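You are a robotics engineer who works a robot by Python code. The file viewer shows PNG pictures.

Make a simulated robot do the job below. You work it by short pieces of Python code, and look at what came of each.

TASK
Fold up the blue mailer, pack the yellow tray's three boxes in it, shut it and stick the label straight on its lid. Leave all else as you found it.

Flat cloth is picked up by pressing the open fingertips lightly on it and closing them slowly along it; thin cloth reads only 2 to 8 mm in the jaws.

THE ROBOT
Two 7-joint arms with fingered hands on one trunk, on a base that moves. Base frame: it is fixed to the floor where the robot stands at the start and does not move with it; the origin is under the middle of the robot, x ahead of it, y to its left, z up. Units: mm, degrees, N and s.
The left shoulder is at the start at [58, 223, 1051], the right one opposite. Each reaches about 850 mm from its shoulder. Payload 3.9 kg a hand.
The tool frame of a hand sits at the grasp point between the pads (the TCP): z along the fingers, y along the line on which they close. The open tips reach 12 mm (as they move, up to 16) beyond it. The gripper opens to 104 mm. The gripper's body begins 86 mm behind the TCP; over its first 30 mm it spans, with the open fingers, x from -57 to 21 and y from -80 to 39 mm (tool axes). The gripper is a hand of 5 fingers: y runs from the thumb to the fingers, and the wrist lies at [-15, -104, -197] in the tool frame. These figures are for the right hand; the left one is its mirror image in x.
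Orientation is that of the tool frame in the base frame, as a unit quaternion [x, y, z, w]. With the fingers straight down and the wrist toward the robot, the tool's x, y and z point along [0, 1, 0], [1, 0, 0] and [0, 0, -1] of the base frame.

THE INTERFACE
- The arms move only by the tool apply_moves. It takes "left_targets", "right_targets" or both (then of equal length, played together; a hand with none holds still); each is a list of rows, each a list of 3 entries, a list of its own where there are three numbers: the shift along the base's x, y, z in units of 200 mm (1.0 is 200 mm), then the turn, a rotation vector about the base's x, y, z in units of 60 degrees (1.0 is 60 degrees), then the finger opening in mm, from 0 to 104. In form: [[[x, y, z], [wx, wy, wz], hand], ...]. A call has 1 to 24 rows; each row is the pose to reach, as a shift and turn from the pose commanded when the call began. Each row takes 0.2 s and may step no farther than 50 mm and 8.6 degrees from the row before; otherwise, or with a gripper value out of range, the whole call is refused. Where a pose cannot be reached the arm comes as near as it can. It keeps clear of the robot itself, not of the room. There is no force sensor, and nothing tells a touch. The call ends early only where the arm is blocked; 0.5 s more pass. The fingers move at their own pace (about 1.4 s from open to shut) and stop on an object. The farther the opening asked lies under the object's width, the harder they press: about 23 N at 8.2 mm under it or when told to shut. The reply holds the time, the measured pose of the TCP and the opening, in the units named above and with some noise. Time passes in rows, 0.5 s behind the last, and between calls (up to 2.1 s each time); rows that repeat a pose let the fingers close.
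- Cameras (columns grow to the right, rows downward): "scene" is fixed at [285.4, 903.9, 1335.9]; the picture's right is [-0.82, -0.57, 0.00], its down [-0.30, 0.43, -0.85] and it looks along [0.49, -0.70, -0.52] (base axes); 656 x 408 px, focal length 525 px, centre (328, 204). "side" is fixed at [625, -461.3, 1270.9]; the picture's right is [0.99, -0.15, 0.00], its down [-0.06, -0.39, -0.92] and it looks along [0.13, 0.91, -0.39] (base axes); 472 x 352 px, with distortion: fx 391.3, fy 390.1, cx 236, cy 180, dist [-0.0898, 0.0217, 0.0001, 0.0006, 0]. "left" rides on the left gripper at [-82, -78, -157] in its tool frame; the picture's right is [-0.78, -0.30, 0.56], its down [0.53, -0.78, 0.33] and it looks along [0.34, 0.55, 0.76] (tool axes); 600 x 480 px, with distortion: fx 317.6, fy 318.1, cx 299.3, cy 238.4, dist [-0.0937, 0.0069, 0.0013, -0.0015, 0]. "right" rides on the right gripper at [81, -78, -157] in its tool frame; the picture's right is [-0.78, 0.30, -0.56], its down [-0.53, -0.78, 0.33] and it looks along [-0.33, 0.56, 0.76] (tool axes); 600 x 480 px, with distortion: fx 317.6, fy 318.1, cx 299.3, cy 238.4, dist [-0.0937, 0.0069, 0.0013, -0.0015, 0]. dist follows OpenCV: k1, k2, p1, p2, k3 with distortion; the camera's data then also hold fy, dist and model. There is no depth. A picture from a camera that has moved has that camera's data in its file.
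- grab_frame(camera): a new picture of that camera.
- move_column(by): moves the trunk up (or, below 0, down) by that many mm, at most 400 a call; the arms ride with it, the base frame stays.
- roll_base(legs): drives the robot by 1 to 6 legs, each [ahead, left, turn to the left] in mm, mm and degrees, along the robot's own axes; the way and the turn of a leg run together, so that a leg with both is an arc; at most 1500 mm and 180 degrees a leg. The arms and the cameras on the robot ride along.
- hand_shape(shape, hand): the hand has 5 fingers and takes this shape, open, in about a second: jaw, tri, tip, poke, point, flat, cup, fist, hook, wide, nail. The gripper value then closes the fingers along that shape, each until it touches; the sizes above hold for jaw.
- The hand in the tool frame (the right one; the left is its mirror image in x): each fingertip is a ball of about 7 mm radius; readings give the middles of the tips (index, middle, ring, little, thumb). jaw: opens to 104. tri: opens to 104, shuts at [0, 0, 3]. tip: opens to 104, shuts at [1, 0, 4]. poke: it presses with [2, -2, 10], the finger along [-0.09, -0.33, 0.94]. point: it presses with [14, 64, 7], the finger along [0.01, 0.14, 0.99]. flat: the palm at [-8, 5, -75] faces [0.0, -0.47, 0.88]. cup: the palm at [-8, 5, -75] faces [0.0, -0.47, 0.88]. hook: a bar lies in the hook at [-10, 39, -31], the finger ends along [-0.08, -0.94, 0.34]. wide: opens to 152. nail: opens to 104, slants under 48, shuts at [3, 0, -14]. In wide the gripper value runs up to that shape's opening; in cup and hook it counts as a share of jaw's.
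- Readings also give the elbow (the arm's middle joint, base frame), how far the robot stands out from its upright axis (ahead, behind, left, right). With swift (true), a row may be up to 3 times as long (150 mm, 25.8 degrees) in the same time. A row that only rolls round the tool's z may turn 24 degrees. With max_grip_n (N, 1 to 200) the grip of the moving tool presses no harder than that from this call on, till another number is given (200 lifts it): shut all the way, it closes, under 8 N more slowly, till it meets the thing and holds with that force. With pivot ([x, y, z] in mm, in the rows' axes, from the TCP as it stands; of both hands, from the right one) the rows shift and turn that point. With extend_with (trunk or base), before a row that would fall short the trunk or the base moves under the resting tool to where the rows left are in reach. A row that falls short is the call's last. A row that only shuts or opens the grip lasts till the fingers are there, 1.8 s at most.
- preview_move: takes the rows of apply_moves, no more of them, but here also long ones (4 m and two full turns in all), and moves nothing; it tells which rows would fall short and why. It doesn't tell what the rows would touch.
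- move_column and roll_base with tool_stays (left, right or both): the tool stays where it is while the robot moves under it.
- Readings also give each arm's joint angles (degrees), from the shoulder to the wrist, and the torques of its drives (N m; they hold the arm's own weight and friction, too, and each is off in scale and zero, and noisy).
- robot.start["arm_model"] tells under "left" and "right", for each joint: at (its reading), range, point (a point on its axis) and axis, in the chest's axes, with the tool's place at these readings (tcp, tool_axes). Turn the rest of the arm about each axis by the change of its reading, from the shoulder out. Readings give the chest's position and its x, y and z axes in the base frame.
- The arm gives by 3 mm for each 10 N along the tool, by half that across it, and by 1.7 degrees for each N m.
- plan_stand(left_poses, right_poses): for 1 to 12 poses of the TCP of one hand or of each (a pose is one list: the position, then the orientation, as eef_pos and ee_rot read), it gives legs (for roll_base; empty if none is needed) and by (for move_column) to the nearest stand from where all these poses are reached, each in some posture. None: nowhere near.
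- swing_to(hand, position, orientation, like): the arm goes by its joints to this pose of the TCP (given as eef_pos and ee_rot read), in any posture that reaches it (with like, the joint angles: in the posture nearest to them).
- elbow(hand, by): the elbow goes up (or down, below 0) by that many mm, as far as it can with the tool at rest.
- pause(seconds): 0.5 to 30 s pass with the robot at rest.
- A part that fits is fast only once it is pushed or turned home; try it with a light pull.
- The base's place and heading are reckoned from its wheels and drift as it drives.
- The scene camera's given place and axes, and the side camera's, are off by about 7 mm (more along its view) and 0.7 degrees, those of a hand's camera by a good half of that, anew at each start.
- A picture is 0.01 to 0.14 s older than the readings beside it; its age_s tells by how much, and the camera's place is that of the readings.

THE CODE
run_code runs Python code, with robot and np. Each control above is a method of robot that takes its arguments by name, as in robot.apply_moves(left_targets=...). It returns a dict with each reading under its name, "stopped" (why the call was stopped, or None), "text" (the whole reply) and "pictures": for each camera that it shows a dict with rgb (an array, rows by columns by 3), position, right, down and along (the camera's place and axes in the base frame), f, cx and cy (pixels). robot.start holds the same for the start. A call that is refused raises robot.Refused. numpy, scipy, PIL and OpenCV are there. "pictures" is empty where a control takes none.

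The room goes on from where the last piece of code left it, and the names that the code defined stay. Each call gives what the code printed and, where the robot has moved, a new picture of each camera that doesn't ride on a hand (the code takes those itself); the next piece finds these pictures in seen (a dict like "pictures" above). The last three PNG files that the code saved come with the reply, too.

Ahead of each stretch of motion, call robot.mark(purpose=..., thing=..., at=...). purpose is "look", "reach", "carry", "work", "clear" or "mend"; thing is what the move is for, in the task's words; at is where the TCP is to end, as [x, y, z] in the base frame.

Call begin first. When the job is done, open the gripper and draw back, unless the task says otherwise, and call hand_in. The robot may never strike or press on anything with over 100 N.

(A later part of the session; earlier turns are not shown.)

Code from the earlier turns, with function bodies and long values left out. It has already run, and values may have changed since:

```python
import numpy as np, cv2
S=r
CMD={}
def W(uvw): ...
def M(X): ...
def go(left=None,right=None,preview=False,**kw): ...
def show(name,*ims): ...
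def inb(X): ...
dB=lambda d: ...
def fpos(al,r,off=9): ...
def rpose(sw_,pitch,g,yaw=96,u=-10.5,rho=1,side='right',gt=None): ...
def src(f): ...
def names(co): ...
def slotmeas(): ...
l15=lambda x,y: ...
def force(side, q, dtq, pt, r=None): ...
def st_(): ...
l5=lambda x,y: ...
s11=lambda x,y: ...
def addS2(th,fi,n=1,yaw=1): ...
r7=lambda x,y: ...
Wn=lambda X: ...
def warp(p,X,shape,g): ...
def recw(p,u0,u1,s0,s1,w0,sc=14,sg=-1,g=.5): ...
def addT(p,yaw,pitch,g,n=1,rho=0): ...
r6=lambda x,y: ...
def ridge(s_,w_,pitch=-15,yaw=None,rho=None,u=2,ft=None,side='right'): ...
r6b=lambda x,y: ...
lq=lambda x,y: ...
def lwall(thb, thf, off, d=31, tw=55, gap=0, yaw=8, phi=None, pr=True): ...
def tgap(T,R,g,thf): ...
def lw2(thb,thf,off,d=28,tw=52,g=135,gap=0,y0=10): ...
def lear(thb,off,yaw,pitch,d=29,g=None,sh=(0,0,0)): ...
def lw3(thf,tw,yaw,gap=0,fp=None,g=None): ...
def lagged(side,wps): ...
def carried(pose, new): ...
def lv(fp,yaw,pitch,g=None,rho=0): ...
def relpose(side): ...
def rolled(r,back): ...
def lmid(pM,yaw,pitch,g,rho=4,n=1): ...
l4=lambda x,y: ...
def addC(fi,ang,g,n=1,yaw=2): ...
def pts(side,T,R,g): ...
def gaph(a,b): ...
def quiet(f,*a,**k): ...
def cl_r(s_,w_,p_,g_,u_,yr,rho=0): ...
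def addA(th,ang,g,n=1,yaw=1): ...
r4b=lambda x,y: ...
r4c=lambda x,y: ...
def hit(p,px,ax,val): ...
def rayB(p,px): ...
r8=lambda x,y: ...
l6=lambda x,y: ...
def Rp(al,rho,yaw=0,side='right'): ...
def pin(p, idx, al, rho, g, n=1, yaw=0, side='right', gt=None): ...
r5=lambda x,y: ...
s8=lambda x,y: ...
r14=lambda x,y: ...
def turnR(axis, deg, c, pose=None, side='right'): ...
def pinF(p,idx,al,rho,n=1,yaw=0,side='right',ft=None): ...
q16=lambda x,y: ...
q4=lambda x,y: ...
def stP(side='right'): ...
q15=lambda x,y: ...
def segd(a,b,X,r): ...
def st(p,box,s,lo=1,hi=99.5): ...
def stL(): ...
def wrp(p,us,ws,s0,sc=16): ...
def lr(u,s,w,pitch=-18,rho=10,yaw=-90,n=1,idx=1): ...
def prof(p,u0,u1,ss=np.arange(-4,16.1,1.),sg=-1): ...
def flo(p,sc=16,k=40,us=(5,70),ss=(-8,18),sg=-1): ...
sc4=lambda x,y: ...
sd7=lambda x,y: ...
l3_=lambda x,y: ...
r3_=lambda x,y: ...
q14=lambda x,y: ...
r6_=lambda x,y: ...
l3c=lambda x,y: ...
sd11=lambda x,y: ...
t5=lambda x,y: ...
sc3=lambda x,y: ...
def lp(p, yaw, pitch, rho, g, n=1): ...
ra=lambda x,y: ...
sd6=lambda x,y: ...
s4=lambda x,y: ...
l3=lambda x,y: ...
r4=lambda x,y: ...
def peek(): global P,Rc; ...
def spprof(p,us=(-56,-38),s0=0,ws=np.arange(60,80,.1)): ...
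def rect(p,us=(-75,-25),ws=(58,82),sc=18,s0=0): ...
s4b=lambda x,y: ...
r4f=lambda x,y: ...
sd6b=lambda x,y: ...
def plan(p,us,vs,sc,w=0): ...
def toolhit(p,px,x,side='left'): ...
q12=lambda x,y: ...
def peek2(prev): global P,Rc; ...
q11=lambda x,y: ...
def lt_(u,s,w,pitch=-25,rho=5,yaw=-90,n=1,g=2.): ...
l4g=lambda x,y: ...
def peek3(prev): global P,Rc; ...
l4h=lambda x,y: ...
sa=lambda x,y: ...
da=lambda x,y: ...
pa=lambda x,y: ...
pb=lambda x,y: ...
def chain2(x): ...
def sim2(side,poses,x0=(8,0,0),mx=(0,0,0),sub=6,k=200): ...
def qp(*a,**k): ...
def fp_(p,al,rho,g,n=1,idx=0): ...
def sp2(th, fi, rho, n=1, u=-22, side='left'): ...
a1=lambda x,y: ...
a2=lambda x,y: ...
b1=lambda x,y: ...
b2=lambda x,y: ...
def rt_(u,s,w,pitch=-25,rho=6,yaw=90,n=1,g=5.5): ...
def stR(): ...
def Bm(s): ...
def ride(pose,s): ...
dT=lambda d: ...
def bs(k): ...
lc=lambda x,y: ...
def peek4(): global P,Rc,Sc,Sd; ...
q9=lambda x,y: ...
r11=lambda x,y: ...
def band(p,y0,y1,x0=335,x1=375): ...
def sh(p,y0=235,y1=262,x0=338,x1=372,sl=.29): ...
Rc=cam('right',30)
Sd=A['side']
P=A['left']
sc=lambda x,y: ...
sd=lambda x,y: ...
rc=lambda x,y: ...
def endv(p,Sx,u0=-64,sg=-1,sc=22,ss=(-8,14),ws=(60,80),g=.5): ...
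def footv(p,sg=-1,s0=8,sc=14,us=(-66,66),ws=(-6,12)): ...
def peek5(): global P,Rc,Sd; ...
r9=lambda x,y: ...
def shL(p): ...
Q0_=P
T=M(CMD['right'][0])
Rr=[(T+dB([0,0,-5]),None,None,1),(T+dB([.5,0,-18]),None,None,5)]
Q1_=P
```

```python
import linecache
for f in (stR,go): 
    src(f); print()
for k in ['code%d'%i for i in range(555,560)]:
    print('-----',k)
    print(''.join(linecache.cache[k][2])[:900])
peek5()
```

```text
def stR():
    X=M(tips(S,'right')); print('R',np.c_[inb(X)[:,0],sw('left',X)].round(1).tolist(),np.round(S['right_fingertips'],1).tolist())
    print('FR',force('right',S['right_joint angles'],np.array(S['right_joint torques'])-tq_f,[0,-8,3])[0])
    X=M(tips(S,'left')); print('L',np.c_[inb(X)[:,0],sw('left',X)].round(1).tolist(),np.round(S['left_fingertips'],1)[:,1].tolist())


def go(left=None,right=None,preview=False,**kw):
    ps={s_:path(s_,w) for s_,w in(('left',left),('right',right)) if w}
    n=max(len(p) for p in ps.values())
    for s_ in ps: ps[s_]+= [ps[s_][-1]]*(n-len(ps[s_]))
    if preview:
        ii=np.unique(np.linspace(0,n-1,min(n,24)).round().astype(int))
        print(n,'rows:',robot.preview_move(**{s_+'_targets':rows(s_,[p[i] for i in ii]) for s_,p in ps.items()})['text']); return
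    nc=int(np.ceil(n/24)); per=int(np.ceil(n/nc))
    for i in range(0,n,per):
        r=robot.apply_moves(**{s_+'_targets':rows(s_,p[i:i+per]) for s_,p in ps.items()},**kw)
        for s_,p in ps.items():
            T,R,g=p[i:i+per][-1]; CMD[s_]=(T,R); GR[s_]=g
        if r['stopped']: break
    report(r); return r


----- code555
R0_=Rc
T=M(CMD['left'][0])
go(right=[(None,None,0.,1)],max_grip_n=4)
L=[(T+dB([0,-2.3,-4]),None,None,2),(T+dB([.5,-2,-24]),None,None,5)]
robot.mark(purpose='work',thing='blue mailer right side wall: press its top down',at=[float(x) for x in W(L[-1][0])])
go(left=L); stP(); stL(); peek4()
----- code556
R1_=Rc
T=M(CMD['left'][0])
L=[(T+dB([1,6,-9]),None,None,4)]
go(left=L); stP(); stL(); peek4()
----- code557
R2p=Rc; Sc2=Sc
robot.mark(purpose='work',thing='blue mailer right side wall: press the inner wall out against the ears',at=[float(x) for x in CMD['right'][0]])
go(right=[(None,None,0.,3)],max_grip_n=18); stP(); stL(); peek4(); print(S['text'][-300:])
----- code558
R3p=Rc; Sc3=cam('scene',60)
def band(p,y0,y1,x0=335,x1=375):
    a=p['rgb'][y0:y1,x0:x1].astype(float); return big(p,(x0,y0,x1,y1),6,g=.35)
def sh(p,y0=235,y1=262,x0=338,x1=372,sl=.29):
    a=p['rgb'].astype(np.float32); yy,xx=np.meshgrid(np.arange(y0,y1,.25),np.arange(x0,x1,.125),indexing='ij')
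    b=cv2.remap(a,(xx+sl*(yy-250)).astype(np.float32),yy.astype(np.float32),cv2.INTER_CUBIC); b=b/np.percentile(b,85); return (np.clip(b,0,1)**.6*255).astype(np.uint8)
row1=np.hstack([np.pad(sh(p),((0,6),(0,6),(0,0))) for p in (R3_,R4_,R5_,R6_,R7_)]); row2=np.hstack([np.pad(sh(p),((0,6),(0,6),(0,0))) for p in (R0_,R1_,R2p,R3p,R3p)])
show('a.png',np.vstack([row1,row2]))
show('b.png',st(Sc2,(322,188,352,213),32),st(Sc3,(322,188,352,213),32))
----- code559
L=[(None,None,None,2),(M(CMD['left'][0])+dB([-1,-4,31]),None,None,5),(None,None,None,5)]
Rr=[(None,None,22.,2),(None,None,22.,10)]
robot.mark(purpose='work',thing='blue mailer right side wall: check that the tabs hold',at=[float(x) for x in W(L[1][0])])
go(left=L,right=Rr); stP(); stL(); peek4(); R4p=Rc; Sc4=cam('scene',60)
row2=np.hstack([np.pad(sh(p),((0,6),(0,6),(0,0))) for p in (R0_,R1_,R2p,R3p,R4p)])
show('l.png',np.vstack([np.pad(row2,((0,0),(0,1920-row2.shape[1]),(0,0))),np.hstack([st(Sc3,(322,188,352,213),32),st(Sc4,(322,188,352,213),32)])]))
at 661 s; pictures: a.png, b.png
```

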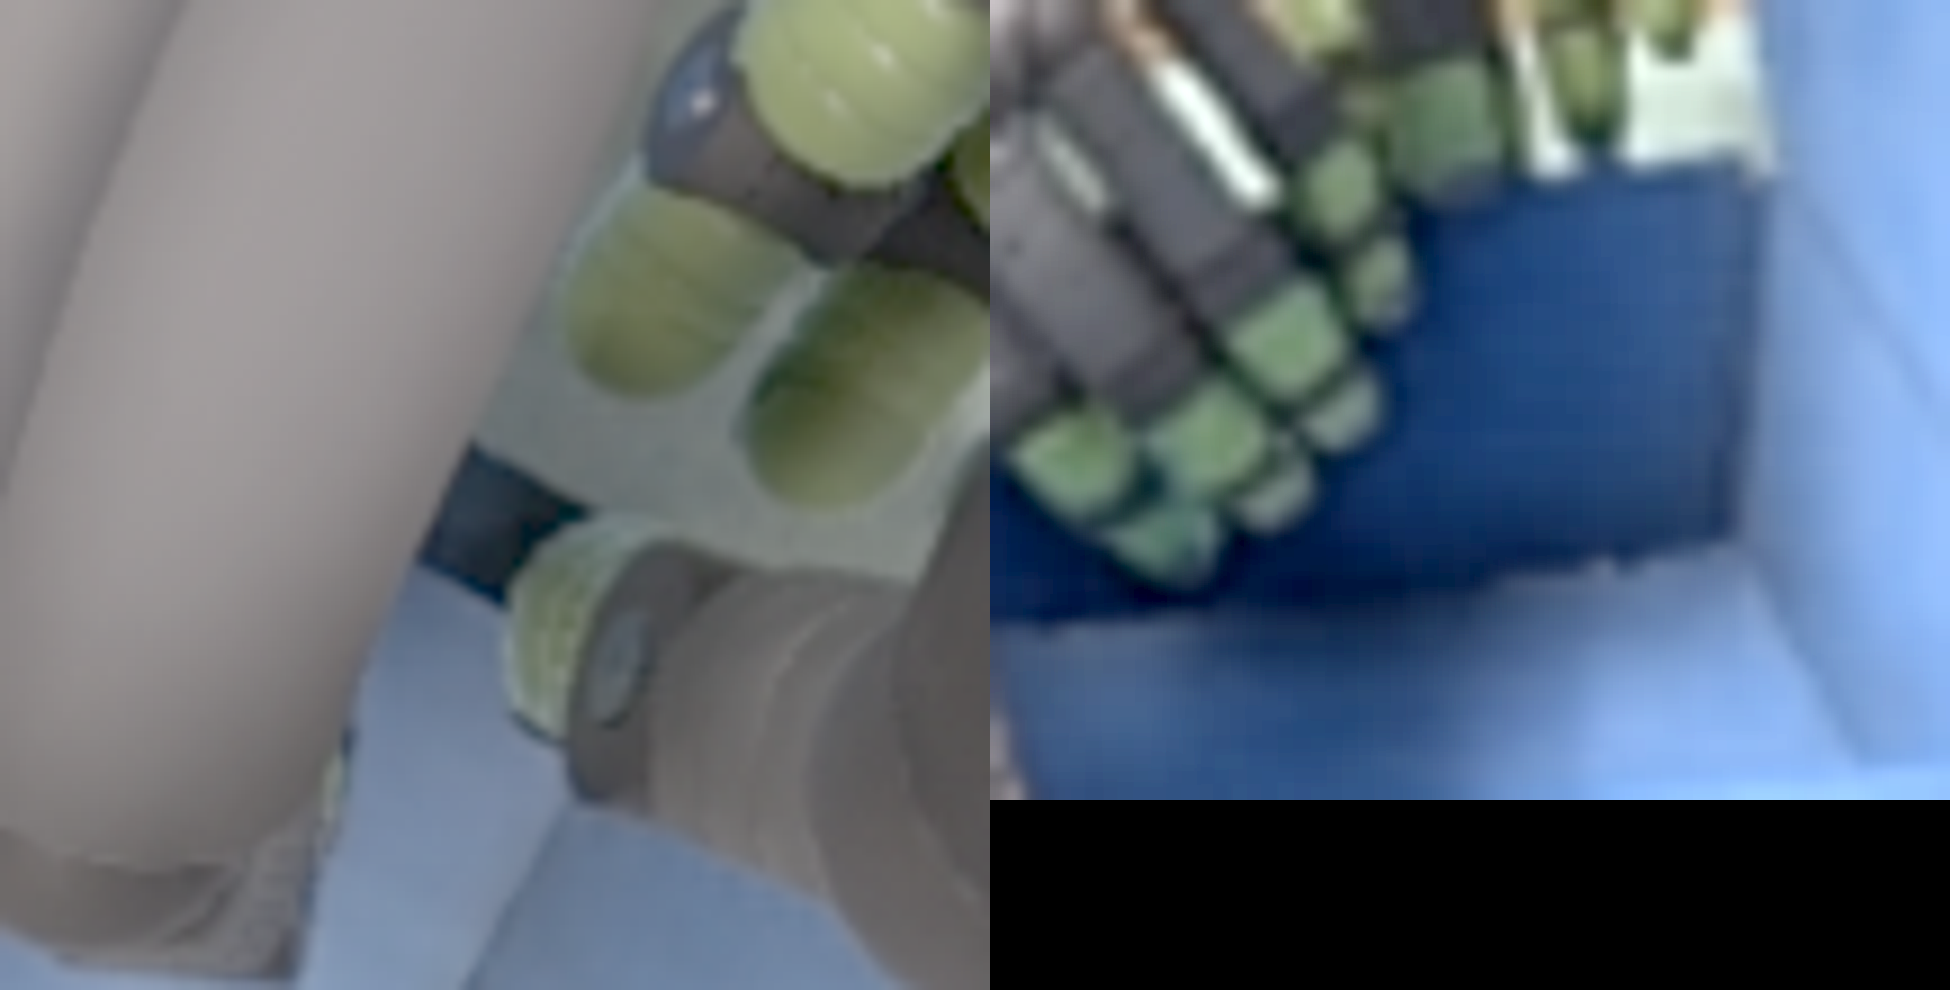

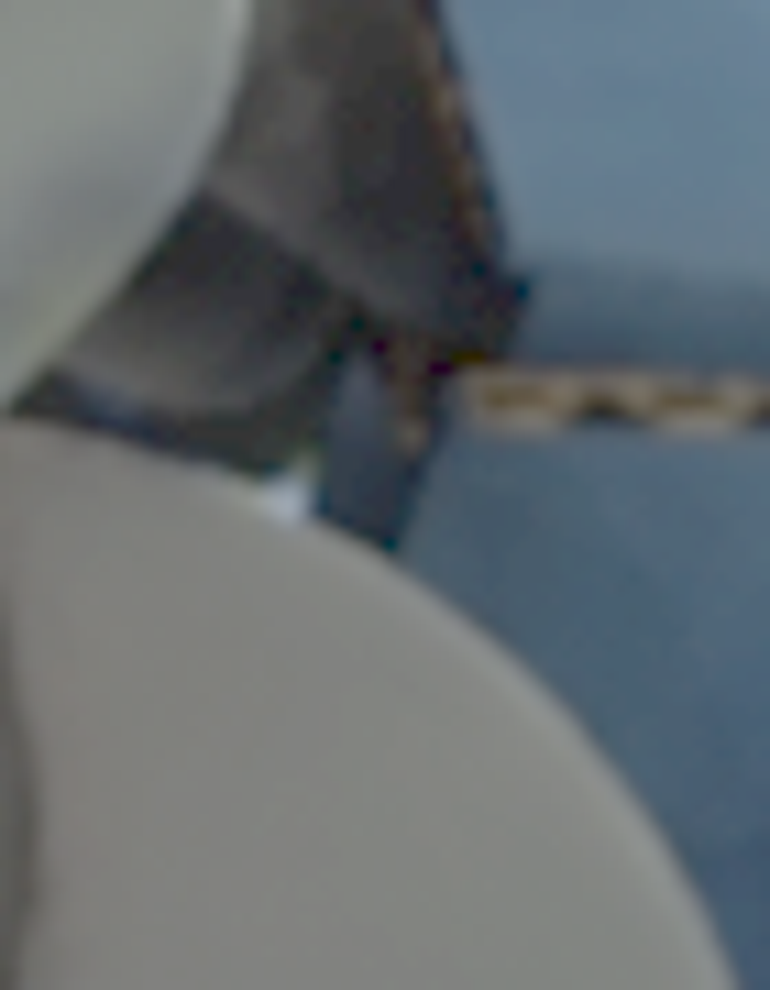

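```python
stR()
T=M(CMD['right'][0])
Rr=[(T+dB([.3,0,-6]),None,None,3)]
robot.mark(purpose='work',thing='blue mailer left side wall: press its top down',at=[float(x) for x in W(Rr[-1][0])])
go(right=Rr); stR(); peek5(); Q2_=P
show('l.png',*[np.pad(shL(p),((0,6),(0,6),(0,0))) for p in (Q0_,Q1_,Q2_)])
```

```text
R [[13.6, -21.4, 64.0], [29.6, -21.8, 66.5], [45.9, -23.0, 70.8], [60.8, -30.0, 82.1], [18.3, -1.0, 75.3]] [[5.4, 10.5, 4.4], [-10.8, 10.3, 3.4], [-27.4, 10.1, 0.5], [-43.4, 12.3, -11.2], [-0.1, -12.6, 3.0]]
FR [-1.7 -0.4 13.7]
L [[-27.6, 8.9, 19.3], [-11.9, 8.1, 28.1], [-1.5, 9.6, 41.4], [4.5, 9.8, 59.9], [-22.6, -11.6, 23.0]] [5.1, 3.9, 5.6, 6.6, -15.4]
left tcp [ 6.9  94.33 25.11] err [ 0.69  1.54 -0.17] 1.1deg g 5.0 q [ 60.  47. -77. 104.  74. -34. -53.] tq [13.84, 1.93, 5.93, 4.48, 0.6, 0.86, -0.06]
   tips [[5.1, 89.0, 19.0], [19.1, 89.5, 27.0], [29.4, 87.8, 40.4], [35.4, 87.5, 58.9], [8.8, 109.5, 22.0]]
right tcp [ 49.17 111.    71.41] err [-2.35  3.8  12.16] 1.0deg g 7.4 q [ 84. -11. -84.  44.  82. -76. -36.] tq [5.93, 2.73, -0.93, 0.37, -0.44, 0.53, 0.03]
   tips [[44.6, 118.7, 62.5], [60.7, 118.9, 65.1], [76.9, 119.9, 69.5], [91.9, 126.8, 80.7], [49.1, 98.0, 74.2]]
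  >> right joints allow a turn about the tool's z of: [70.0, -10.0]
R [[12.9, -21.5, 63.5], [28.9, -21.9, 66.1], [45.2, -23.2, 70.5], [60.0, -30.3, 81.7], [17.7, -0.8, 75.2]] [[5.4, 10.5, 4.4], [-10.8, 10.3, 3.4], [-27.4, 10.1, 0.5], [-43.4, 12.3, -11.2], [-0.2, -13.0, 2.9]]
FR [-2.8 -0.8 25.8]
L [[-26.1, 9.0, 20.0], [-12.1, 8.2, 28.0], [-1.8, 9.7, 41.4], [4.2, 9.9, 59.9], [-22.7, -11.6, 23.0]] [5.1, 3.9, 5.6, 6.6, -15.4]
at 662 s; pictures: scene, side, a.png, b.png, l.png
```

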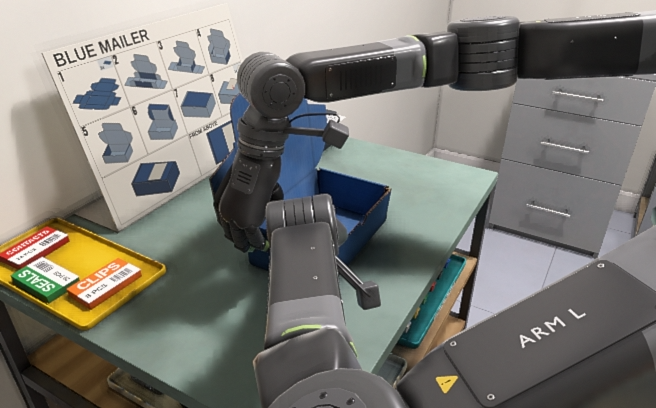

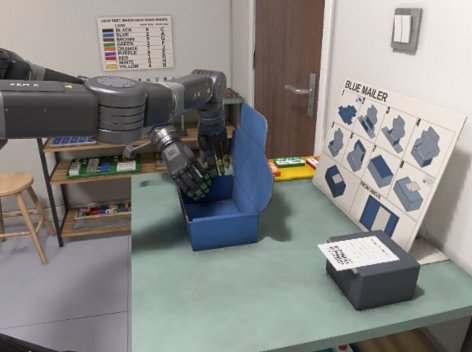

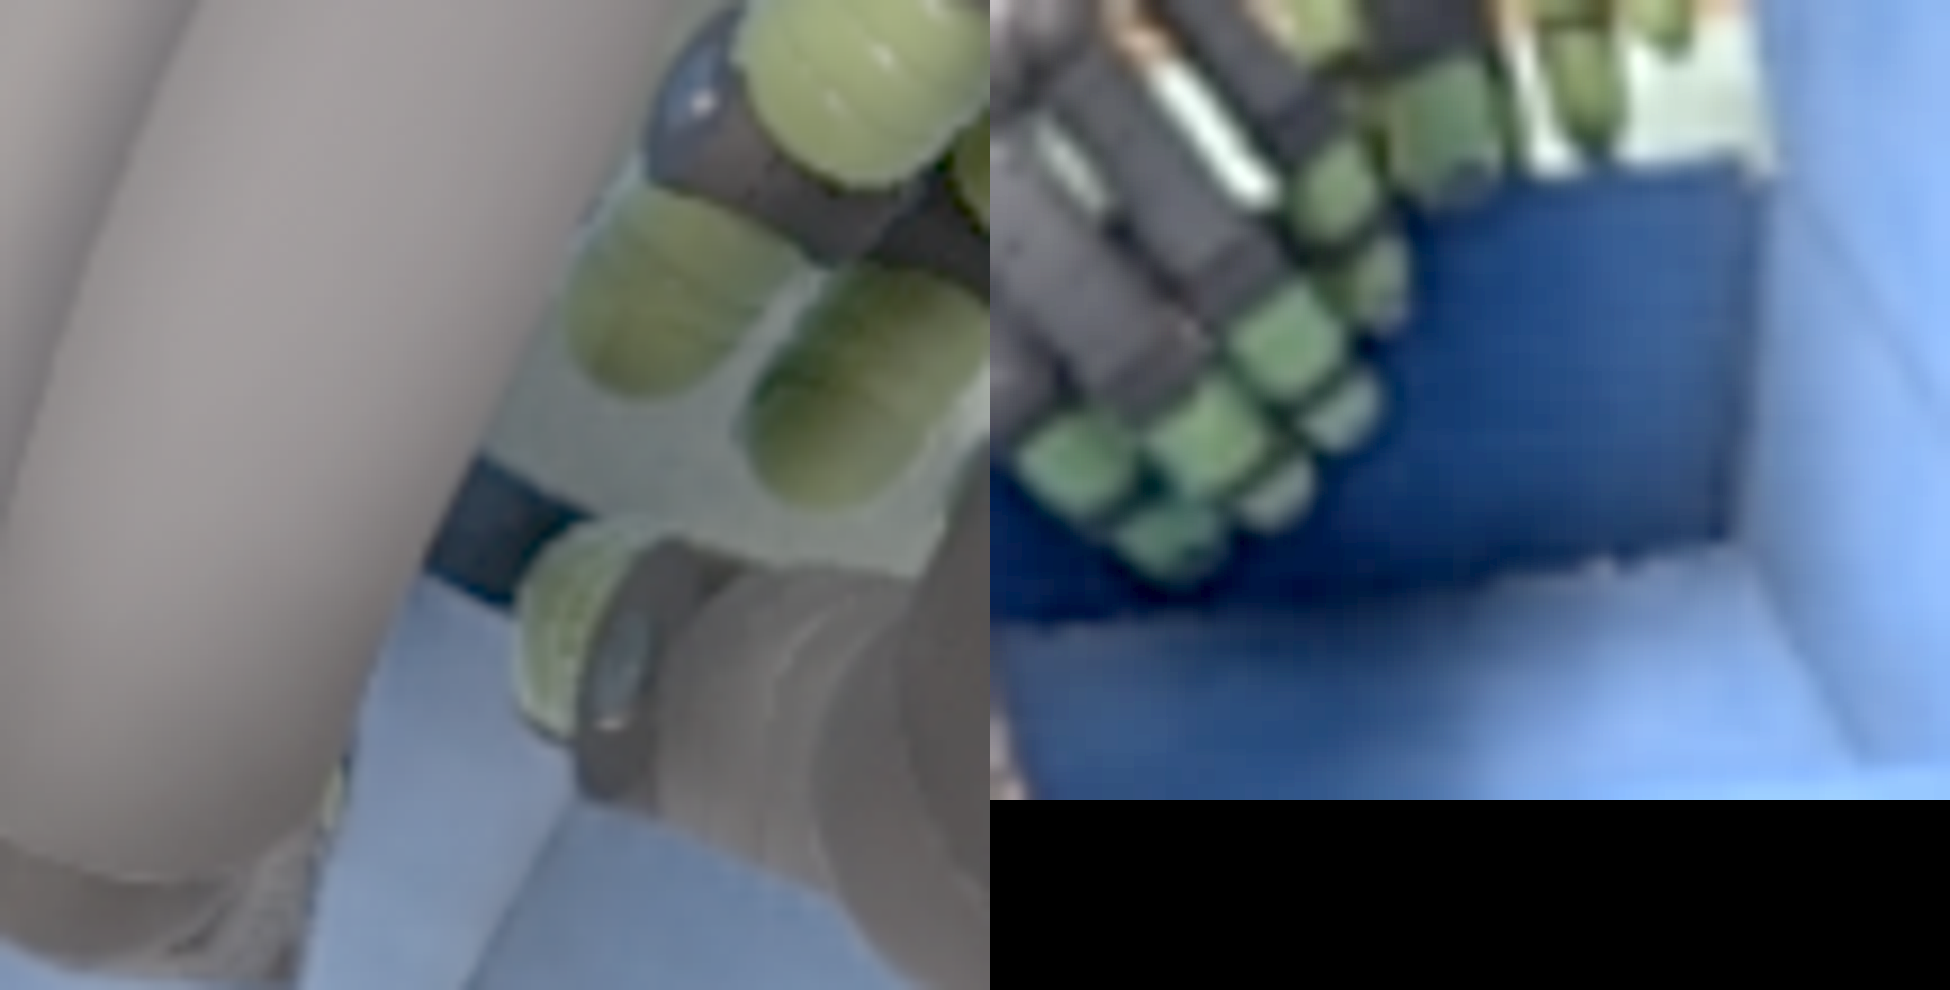

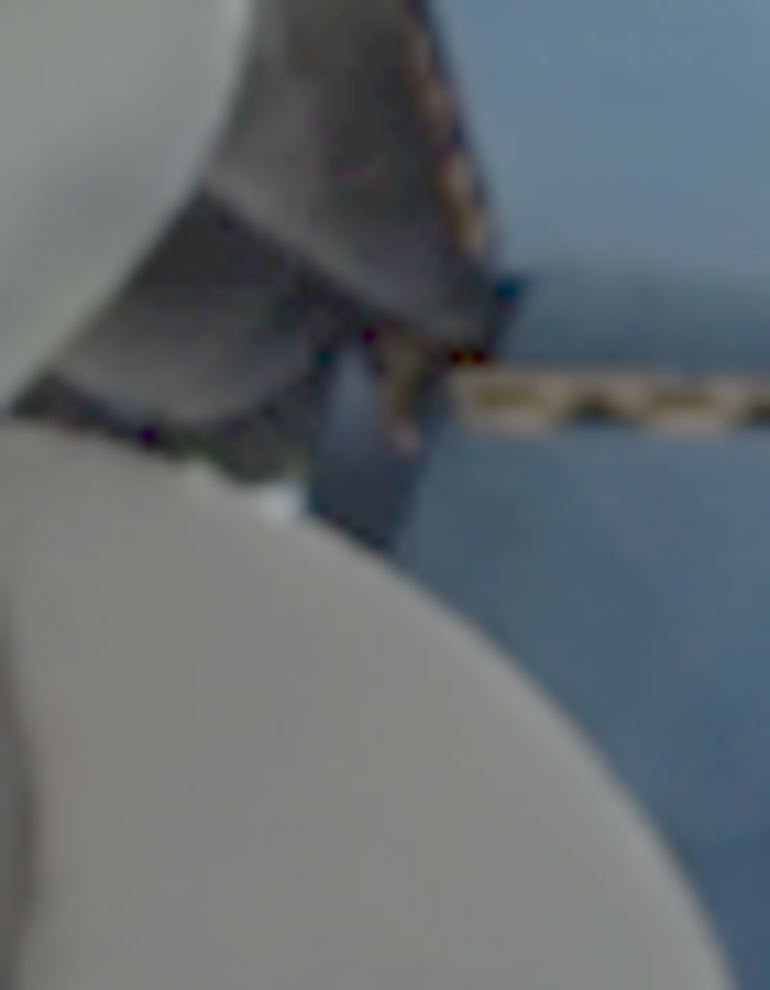

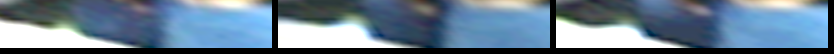

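```python
T=M(CMD['right'][0])
Rr=[(T+dB([1.5,-2,-9.5]),None,None,4)]
go(right=Rr); stR(); peek5(); Q3_=P; print(S['text'][-200:])
show('l.png',*[np.pad(shL(p),((0,6),(0,6),(0,0))) for p in (Q0_,Q1_,Q2_,Q3_)])
```

```text
left tcp [ 7.37 93.89 24.71] err [ 1.16  1.09 -0.57] 0.9deg g 4.9 q [ 60.  47. -77. 104.  74. -34. -53.] tq [13.68, 1.35, 5.9, 5.0, 0.87, 0.69, -0.08]
   tips [[5.6, 88.5, 18.6], [19.6, 89.1, 26.6], [29.9, 87.4, 39.9], [36.0, 87.1, 58.3], [9.3, 109.0, 21.6]]
right tcp [ 50.64 110.57  70.11] err [-2.35  5.4  20.36] 0.8deg g 7.2 q [ 84. -12. -84.  42.  81. -76. -37.] tq [-2.06, 3.32, -4.34, -1.12, -0.54, 0.7, -0.07]
   tips [[46.2, 118.3, 61.2], [62.2, 118.5, 63.9], [78.4, 119.4, 68.3], [93.4, 126.2, 79.6], [50.0, 97.6, 72.6]]
  >> right joints allow a turn about the tool's z of: [70.0, -10.0]
R [[14.4, -21.1, 62.2], [30.5, -21.5, 64.9], [46.7, -22.7, 69.3], [61.5, -29.8, 80.6], [18.6, -0.5, 73.6]] [[5.4, 10.5, 4.4], [-10.8, 10.3, 3.4], [-27.4, 10.1, 0.5], [-43.4, 12.3, -11.2], [0.3, -12.8, 3.1]]
FR [-4.5 -1.6 42.2]
L [[-25.6, 9.4, 19.6], [-11.6, 8.6, 27.6], [-1.2, 10.1, 40.9], [4.8, 10.3, 59.3], [-22.3, -11.1, 22.6]] [5.1, 3.9, 5.6, 6.6, -15.4]
ading: [184.6, 283.7, 4.7]
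stands out: [593.0, 377.0, 524.0, 286.0]
chest position: [163.0, 285.1, 1172.8]
chest axes: [[0.9958, 0.0837, -0.0384], [-0.0838, 0.9965, -0.0012], [0.0381, 0.0044, 0.9993]]
at 663 s; pictures: scene, side, a.png, b.png, l.png
```

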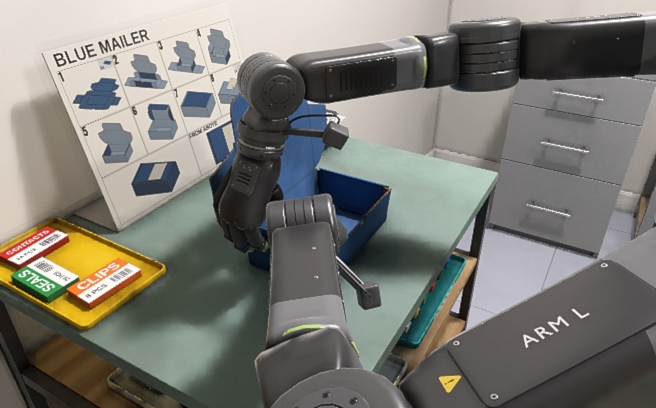

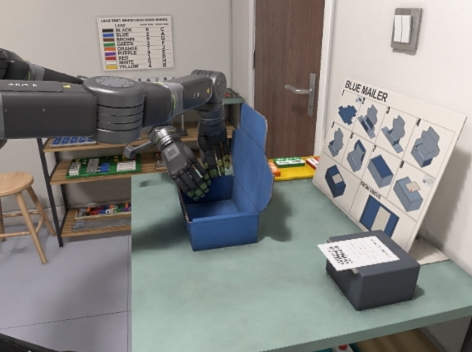

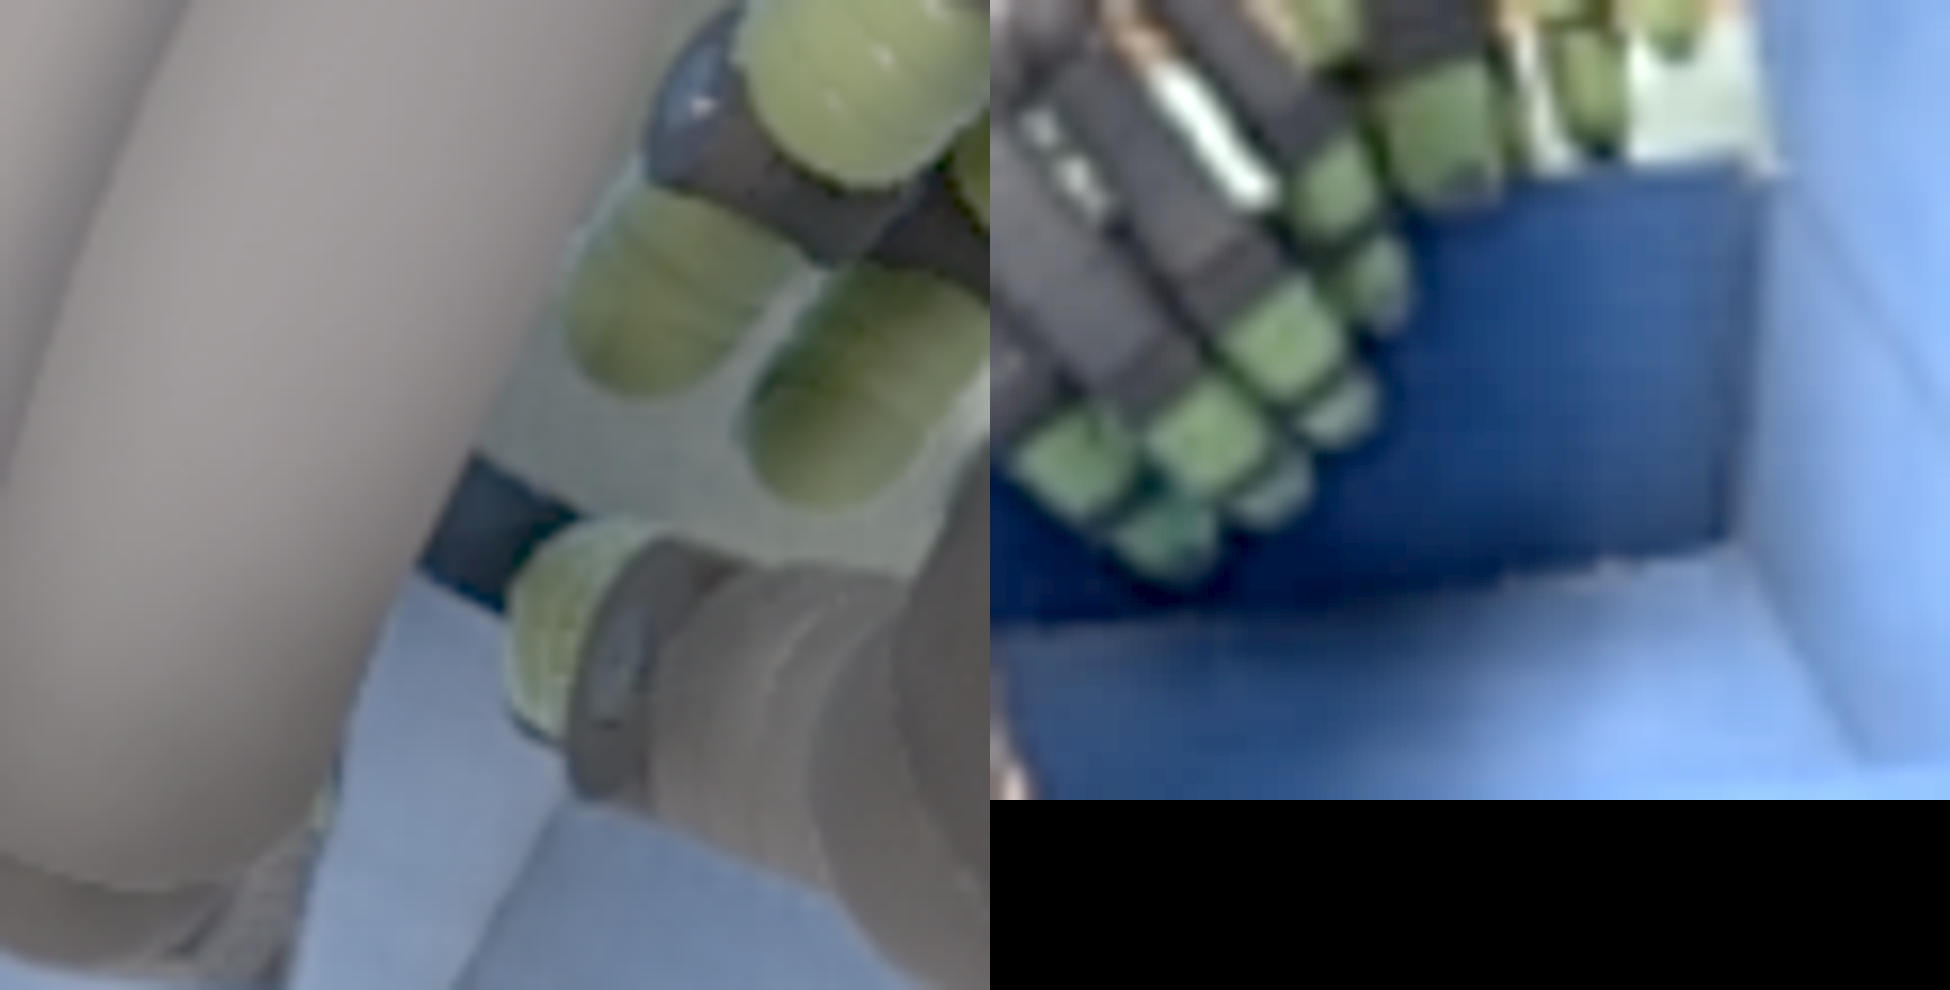

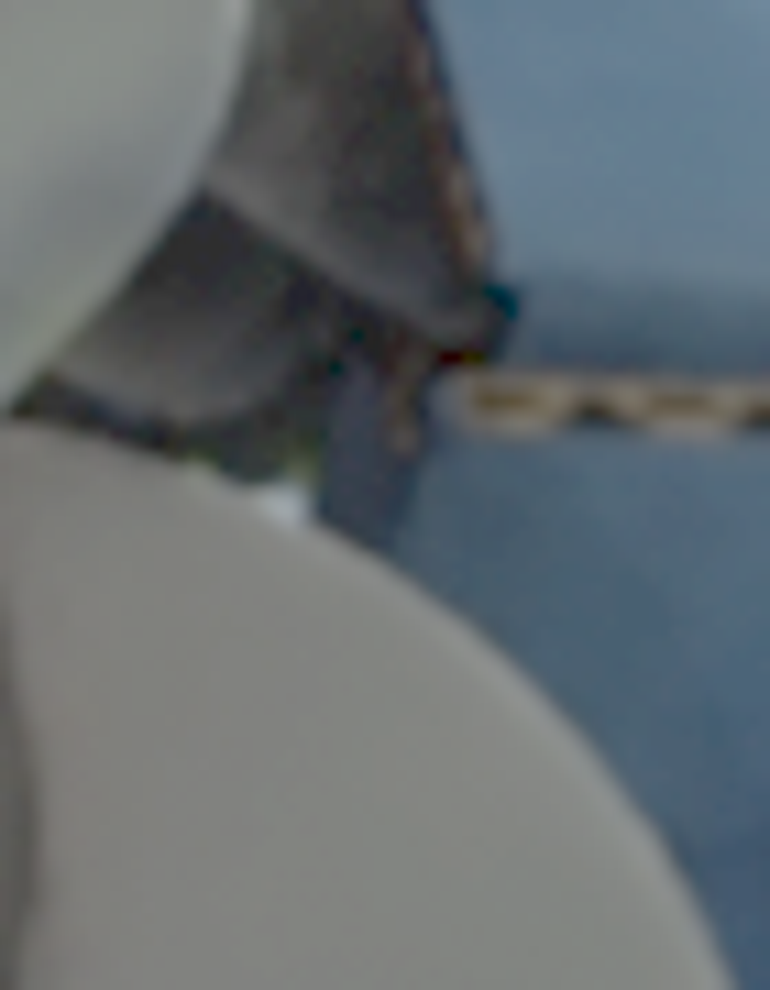

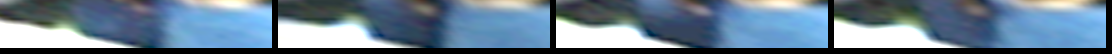

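```python
T=M(CMD['right'][0])
go(right=[(T+dB([.3,-.7,-2.8]),None,None,2)]); stR()
robot.mark(purpose='work',thing='blue mailer left side wall: press the inner wall out against the ears',at=[float(x) for x in CMD['left'][0]])
go(left=[(None,None,0.,3)],max_grip_n=18); stR(); peek5(); Q4_=P; Sd4=Sd
show('l.png',*[np.pad(shL(p),((0,6),(0,6),(0,0))) for p in (Q0_,Q1_,Q2_,Q3_,Q4_)])
```

```text
left tcp [ 7.27 93.9  24.81] err [ 1.06  1.1  -0.47] 0.7deg g 4.9 q [ 60.  47. -77. 104.  74. -34. -53.] tq [13.85, 1.19, 6.2, 5.29, 1.0, 0.74, -0.19]
   tips [[5.5, 88.5, 18.7], [19.5, 89.2, 26.7], [29.9, 87.5, 40.0], [35.9, 87.2, 58.4], [9.1, 109.0, 21.6]]
right tcp [ 50.79 109.95  71.71] err [-2.48  5.49 24.76] 1.0deg g 6.5 q [ 84. -12. -84.  43.  81. -76. -37.] tq [-5.83, 3.71, -4.79, -1.56, -0.35, 0.86, -0.05]
   tips [[46.3, 117.7, 62.8], [62.3, 117.9, 65.5], [78.6, 118.9, 70.0], [93.4, 125.7, 81.4], [51.9, 97.2, 74.6]]
  >> right joints allow a turn about the tool's z of: [70.0, -10.0]
R [[14.6, -20.4, 63.8], [30.6, -20.9, 66.5], [46.8, -22.2, 71.0], [61.6, -29.3, 82.4], [20.5, -0.0, 75.6]] [[5.4, 10.5, 4.4], [-10.8, 10.3, 3.4], [-27.4, 10.1, 0.5], [-43.4, 12.3, -11.2], [-1.4, -12.8, 2.8]]
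FR [-4.9 -2.4 49.1]
L [[-25.7, 9.4, 19.7], [-11.7, 8.5, 27.7], [-1.3, 10.0, 41.0], [4.8, 10.2, 59.4], [-22.5, -11.2, 22.6]] [5.1, 3.9, 5.6, 6.6, -15.4]
left tcp [ 7.19 94.21 24.91] err [ 0.98  1.41 -0.37] 0.7deg g 1.6 q [ 60.  47. -77. 104.  74. -35. -53.] tq [14.1, 0.86, 6.12, 5.34, 0.94, 0.83, -0.22]
   tips [[5.4, 90.3, 19.0], [19.5, 89.5, 26.8], [28.4, 88.9, 41.4], [35.8, 87.5, 58.6], [8.1, 109.1, 22.1]]
right tcp [ 51.   110.04  71.91] err [-2.28  5.57 24.96] 1.0deg g 5.5 q [ 84. -12. -84.  42.  81. -76. -37.] tq [-5.41, 3.14, -5.62, -1.22, -0.28, 0.8, -0.07]
   tips [[46.5, 117.8, 63.0], [62.5, 117.9, 65.7], [78.8, 118.9, 70.2], [93.7, 125.8, 81.6], [51.1, 98.4, 73.7]]
  >> left joints allow a turn about the tool's z of: [60.0, -120.0]
R [[14.8, -20.5, 64.0], [30.8, -21.0, 66.7], [47.0, -22.3, 71.2], [61.8, -29.4, 82.6], [19.7, -1.3, 74.7]] [[5.4, 10.5, 4.4], [-10.8, 10.3, 3.4], [-27.4, 10.1, 0.5], [-43.4, 12.3, -11.2], [-0.3, -11.3, 3.3]]
FR [-4.3 -2.5 48.7]
L [[-25.9, 7.7, 20.0], [-11.8, 8.2, 27.8], [-2.8, 8.6, 42.4], [4.6, 9.9, 59.6], [-23.4, -11.2, 23.1]] [3.7, 3.9, 4.7, 6.6, -15.1]
at 665 s; pictures: scene, side, a.png, b.png, l.png
```

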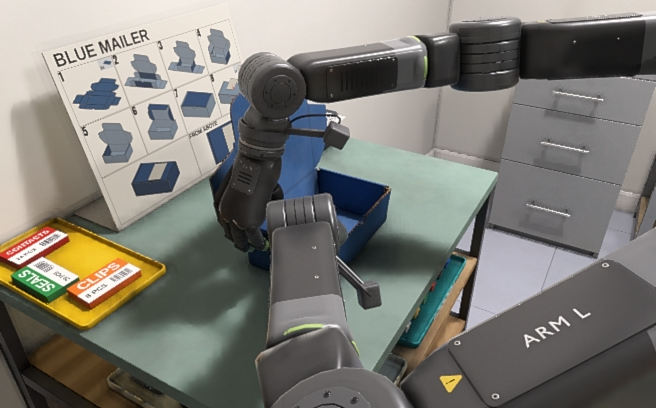

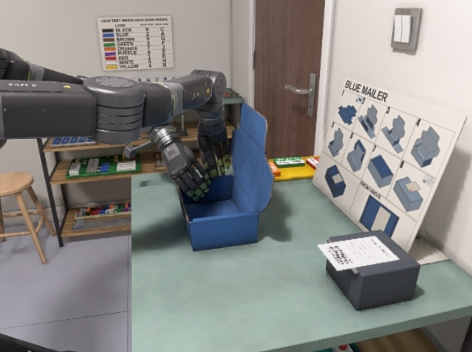

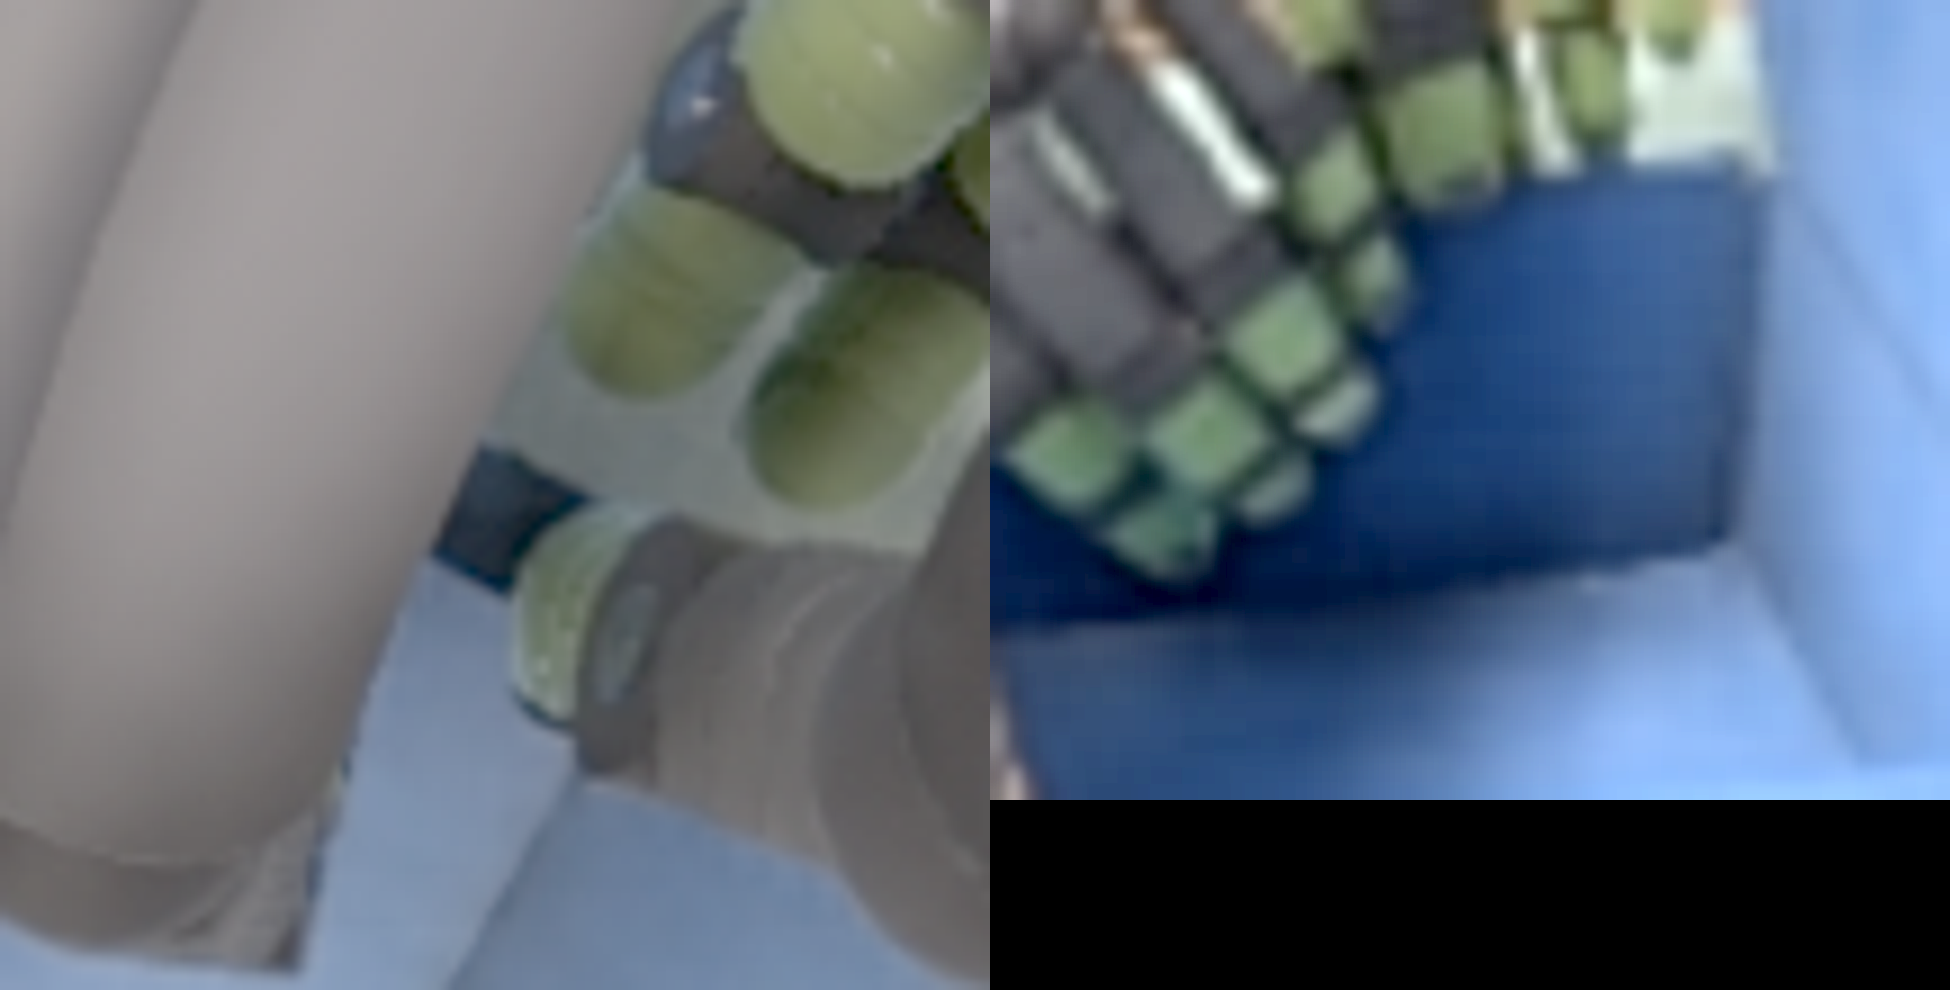

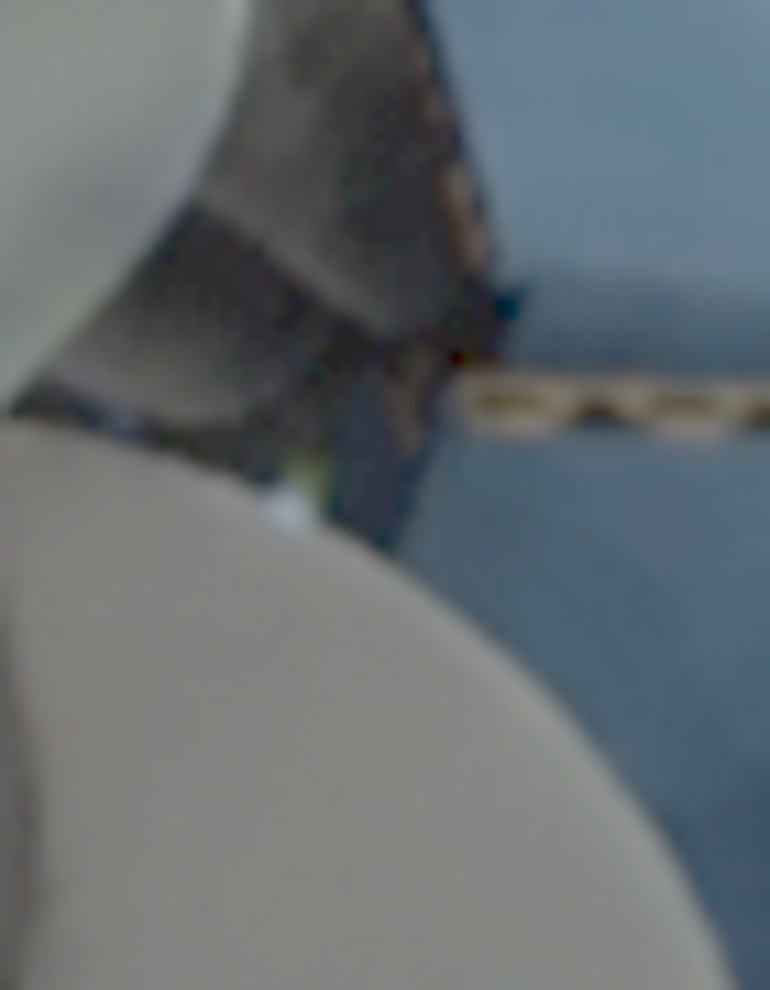

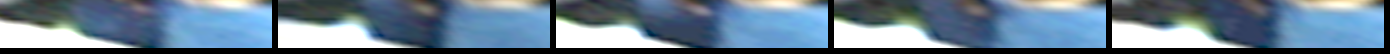

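```python
Rr=[(None,None,None,2),(M(CMD['right'][0])+dB([-3,3.5,37]),None,None,5),(None,None,None,5)]
L=[(None,None,24.,2),(None,None,24.,10)]
robot.mark(purpose='work',thing='blue mailer left side wall: check that the tabs hold',at=[float(x) for x in W(Rr[1][0])])
go(left=L,right=Rr); stR(); peek5(); Q5_=P; Sd5=Sd; Rc5=Rc
show('l.png',*[np.pad(shL(p),((0,6),(0,6),(0,0))) for p in (Q0_,Q1_,Q2_,Q3_,Q4_,Q5_)])
```

```text
left tcp [ 9.33 93.32 24.91] err [ 3.12  0.53 -0.37] 1.1deg g 24.2 q [ 60.  48. -77. 105.  73. -34. -52.] tq [14.21, 2.46, 7.05, 2.56, 0.4, 1.24, -0.21]
   tips [[5.4, 74.0, 20.5], [19.1, 73.4, 29.8], [30.5, 73.8, 40.4], [36.5, 70.6, 59.4], [12.5, 113.2, 20.5]]
right tcp [ 50.02 108.01  83.31] err [-0.31 -0.01 -0.64] 1.3deg g 5.2 q [ 85. -10. -84.  46.  83. -76. -36.] tq [18.05, -0.8, 4.65, 2.47, 0.1, 0.39, 0.12]
   tips [[45.5, 115.8, 74.5], [61.5, 115.9, 77.0], [77.8, 116.9, 81.2], [92.9, 123.6, 92.4], [50.0, 97.6, 84.3]]
  >> left joints allow a turn about the tool's z of: [60.0, -120.0]
  >> right joints allow a turn about the tool's z of: [80.0, -10.0]
R [[13.8, -18.6, 75.5], [29.8, -19.0, 78.0], [46.1, -20.2, 82.2], [61.0, -27.1, 93.4], [18.6, -0.4, 85.3]] [[5.4, 10.5, 4.4], [-10.8, 10.3, 3.4], [-27.4, 10.1, 0.5], [-43.4, 12.3, -11.2], [-0.1, -9.9, 3.4]]
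FR [ 0.6 -2.1  0.5]
L [[-25.5, 23.9, 21.5], [-11.9, 24.3, 30.8], [-0.5, 23.7, 41.4], [5.6, 26.8, 60.4], [-19.2, -15.4, 21.5]] [19.2, 19.3, 18.7, 22.7, -20.3]
at 669 s; pictures: scene, side, a.png, b.png, l.png
```

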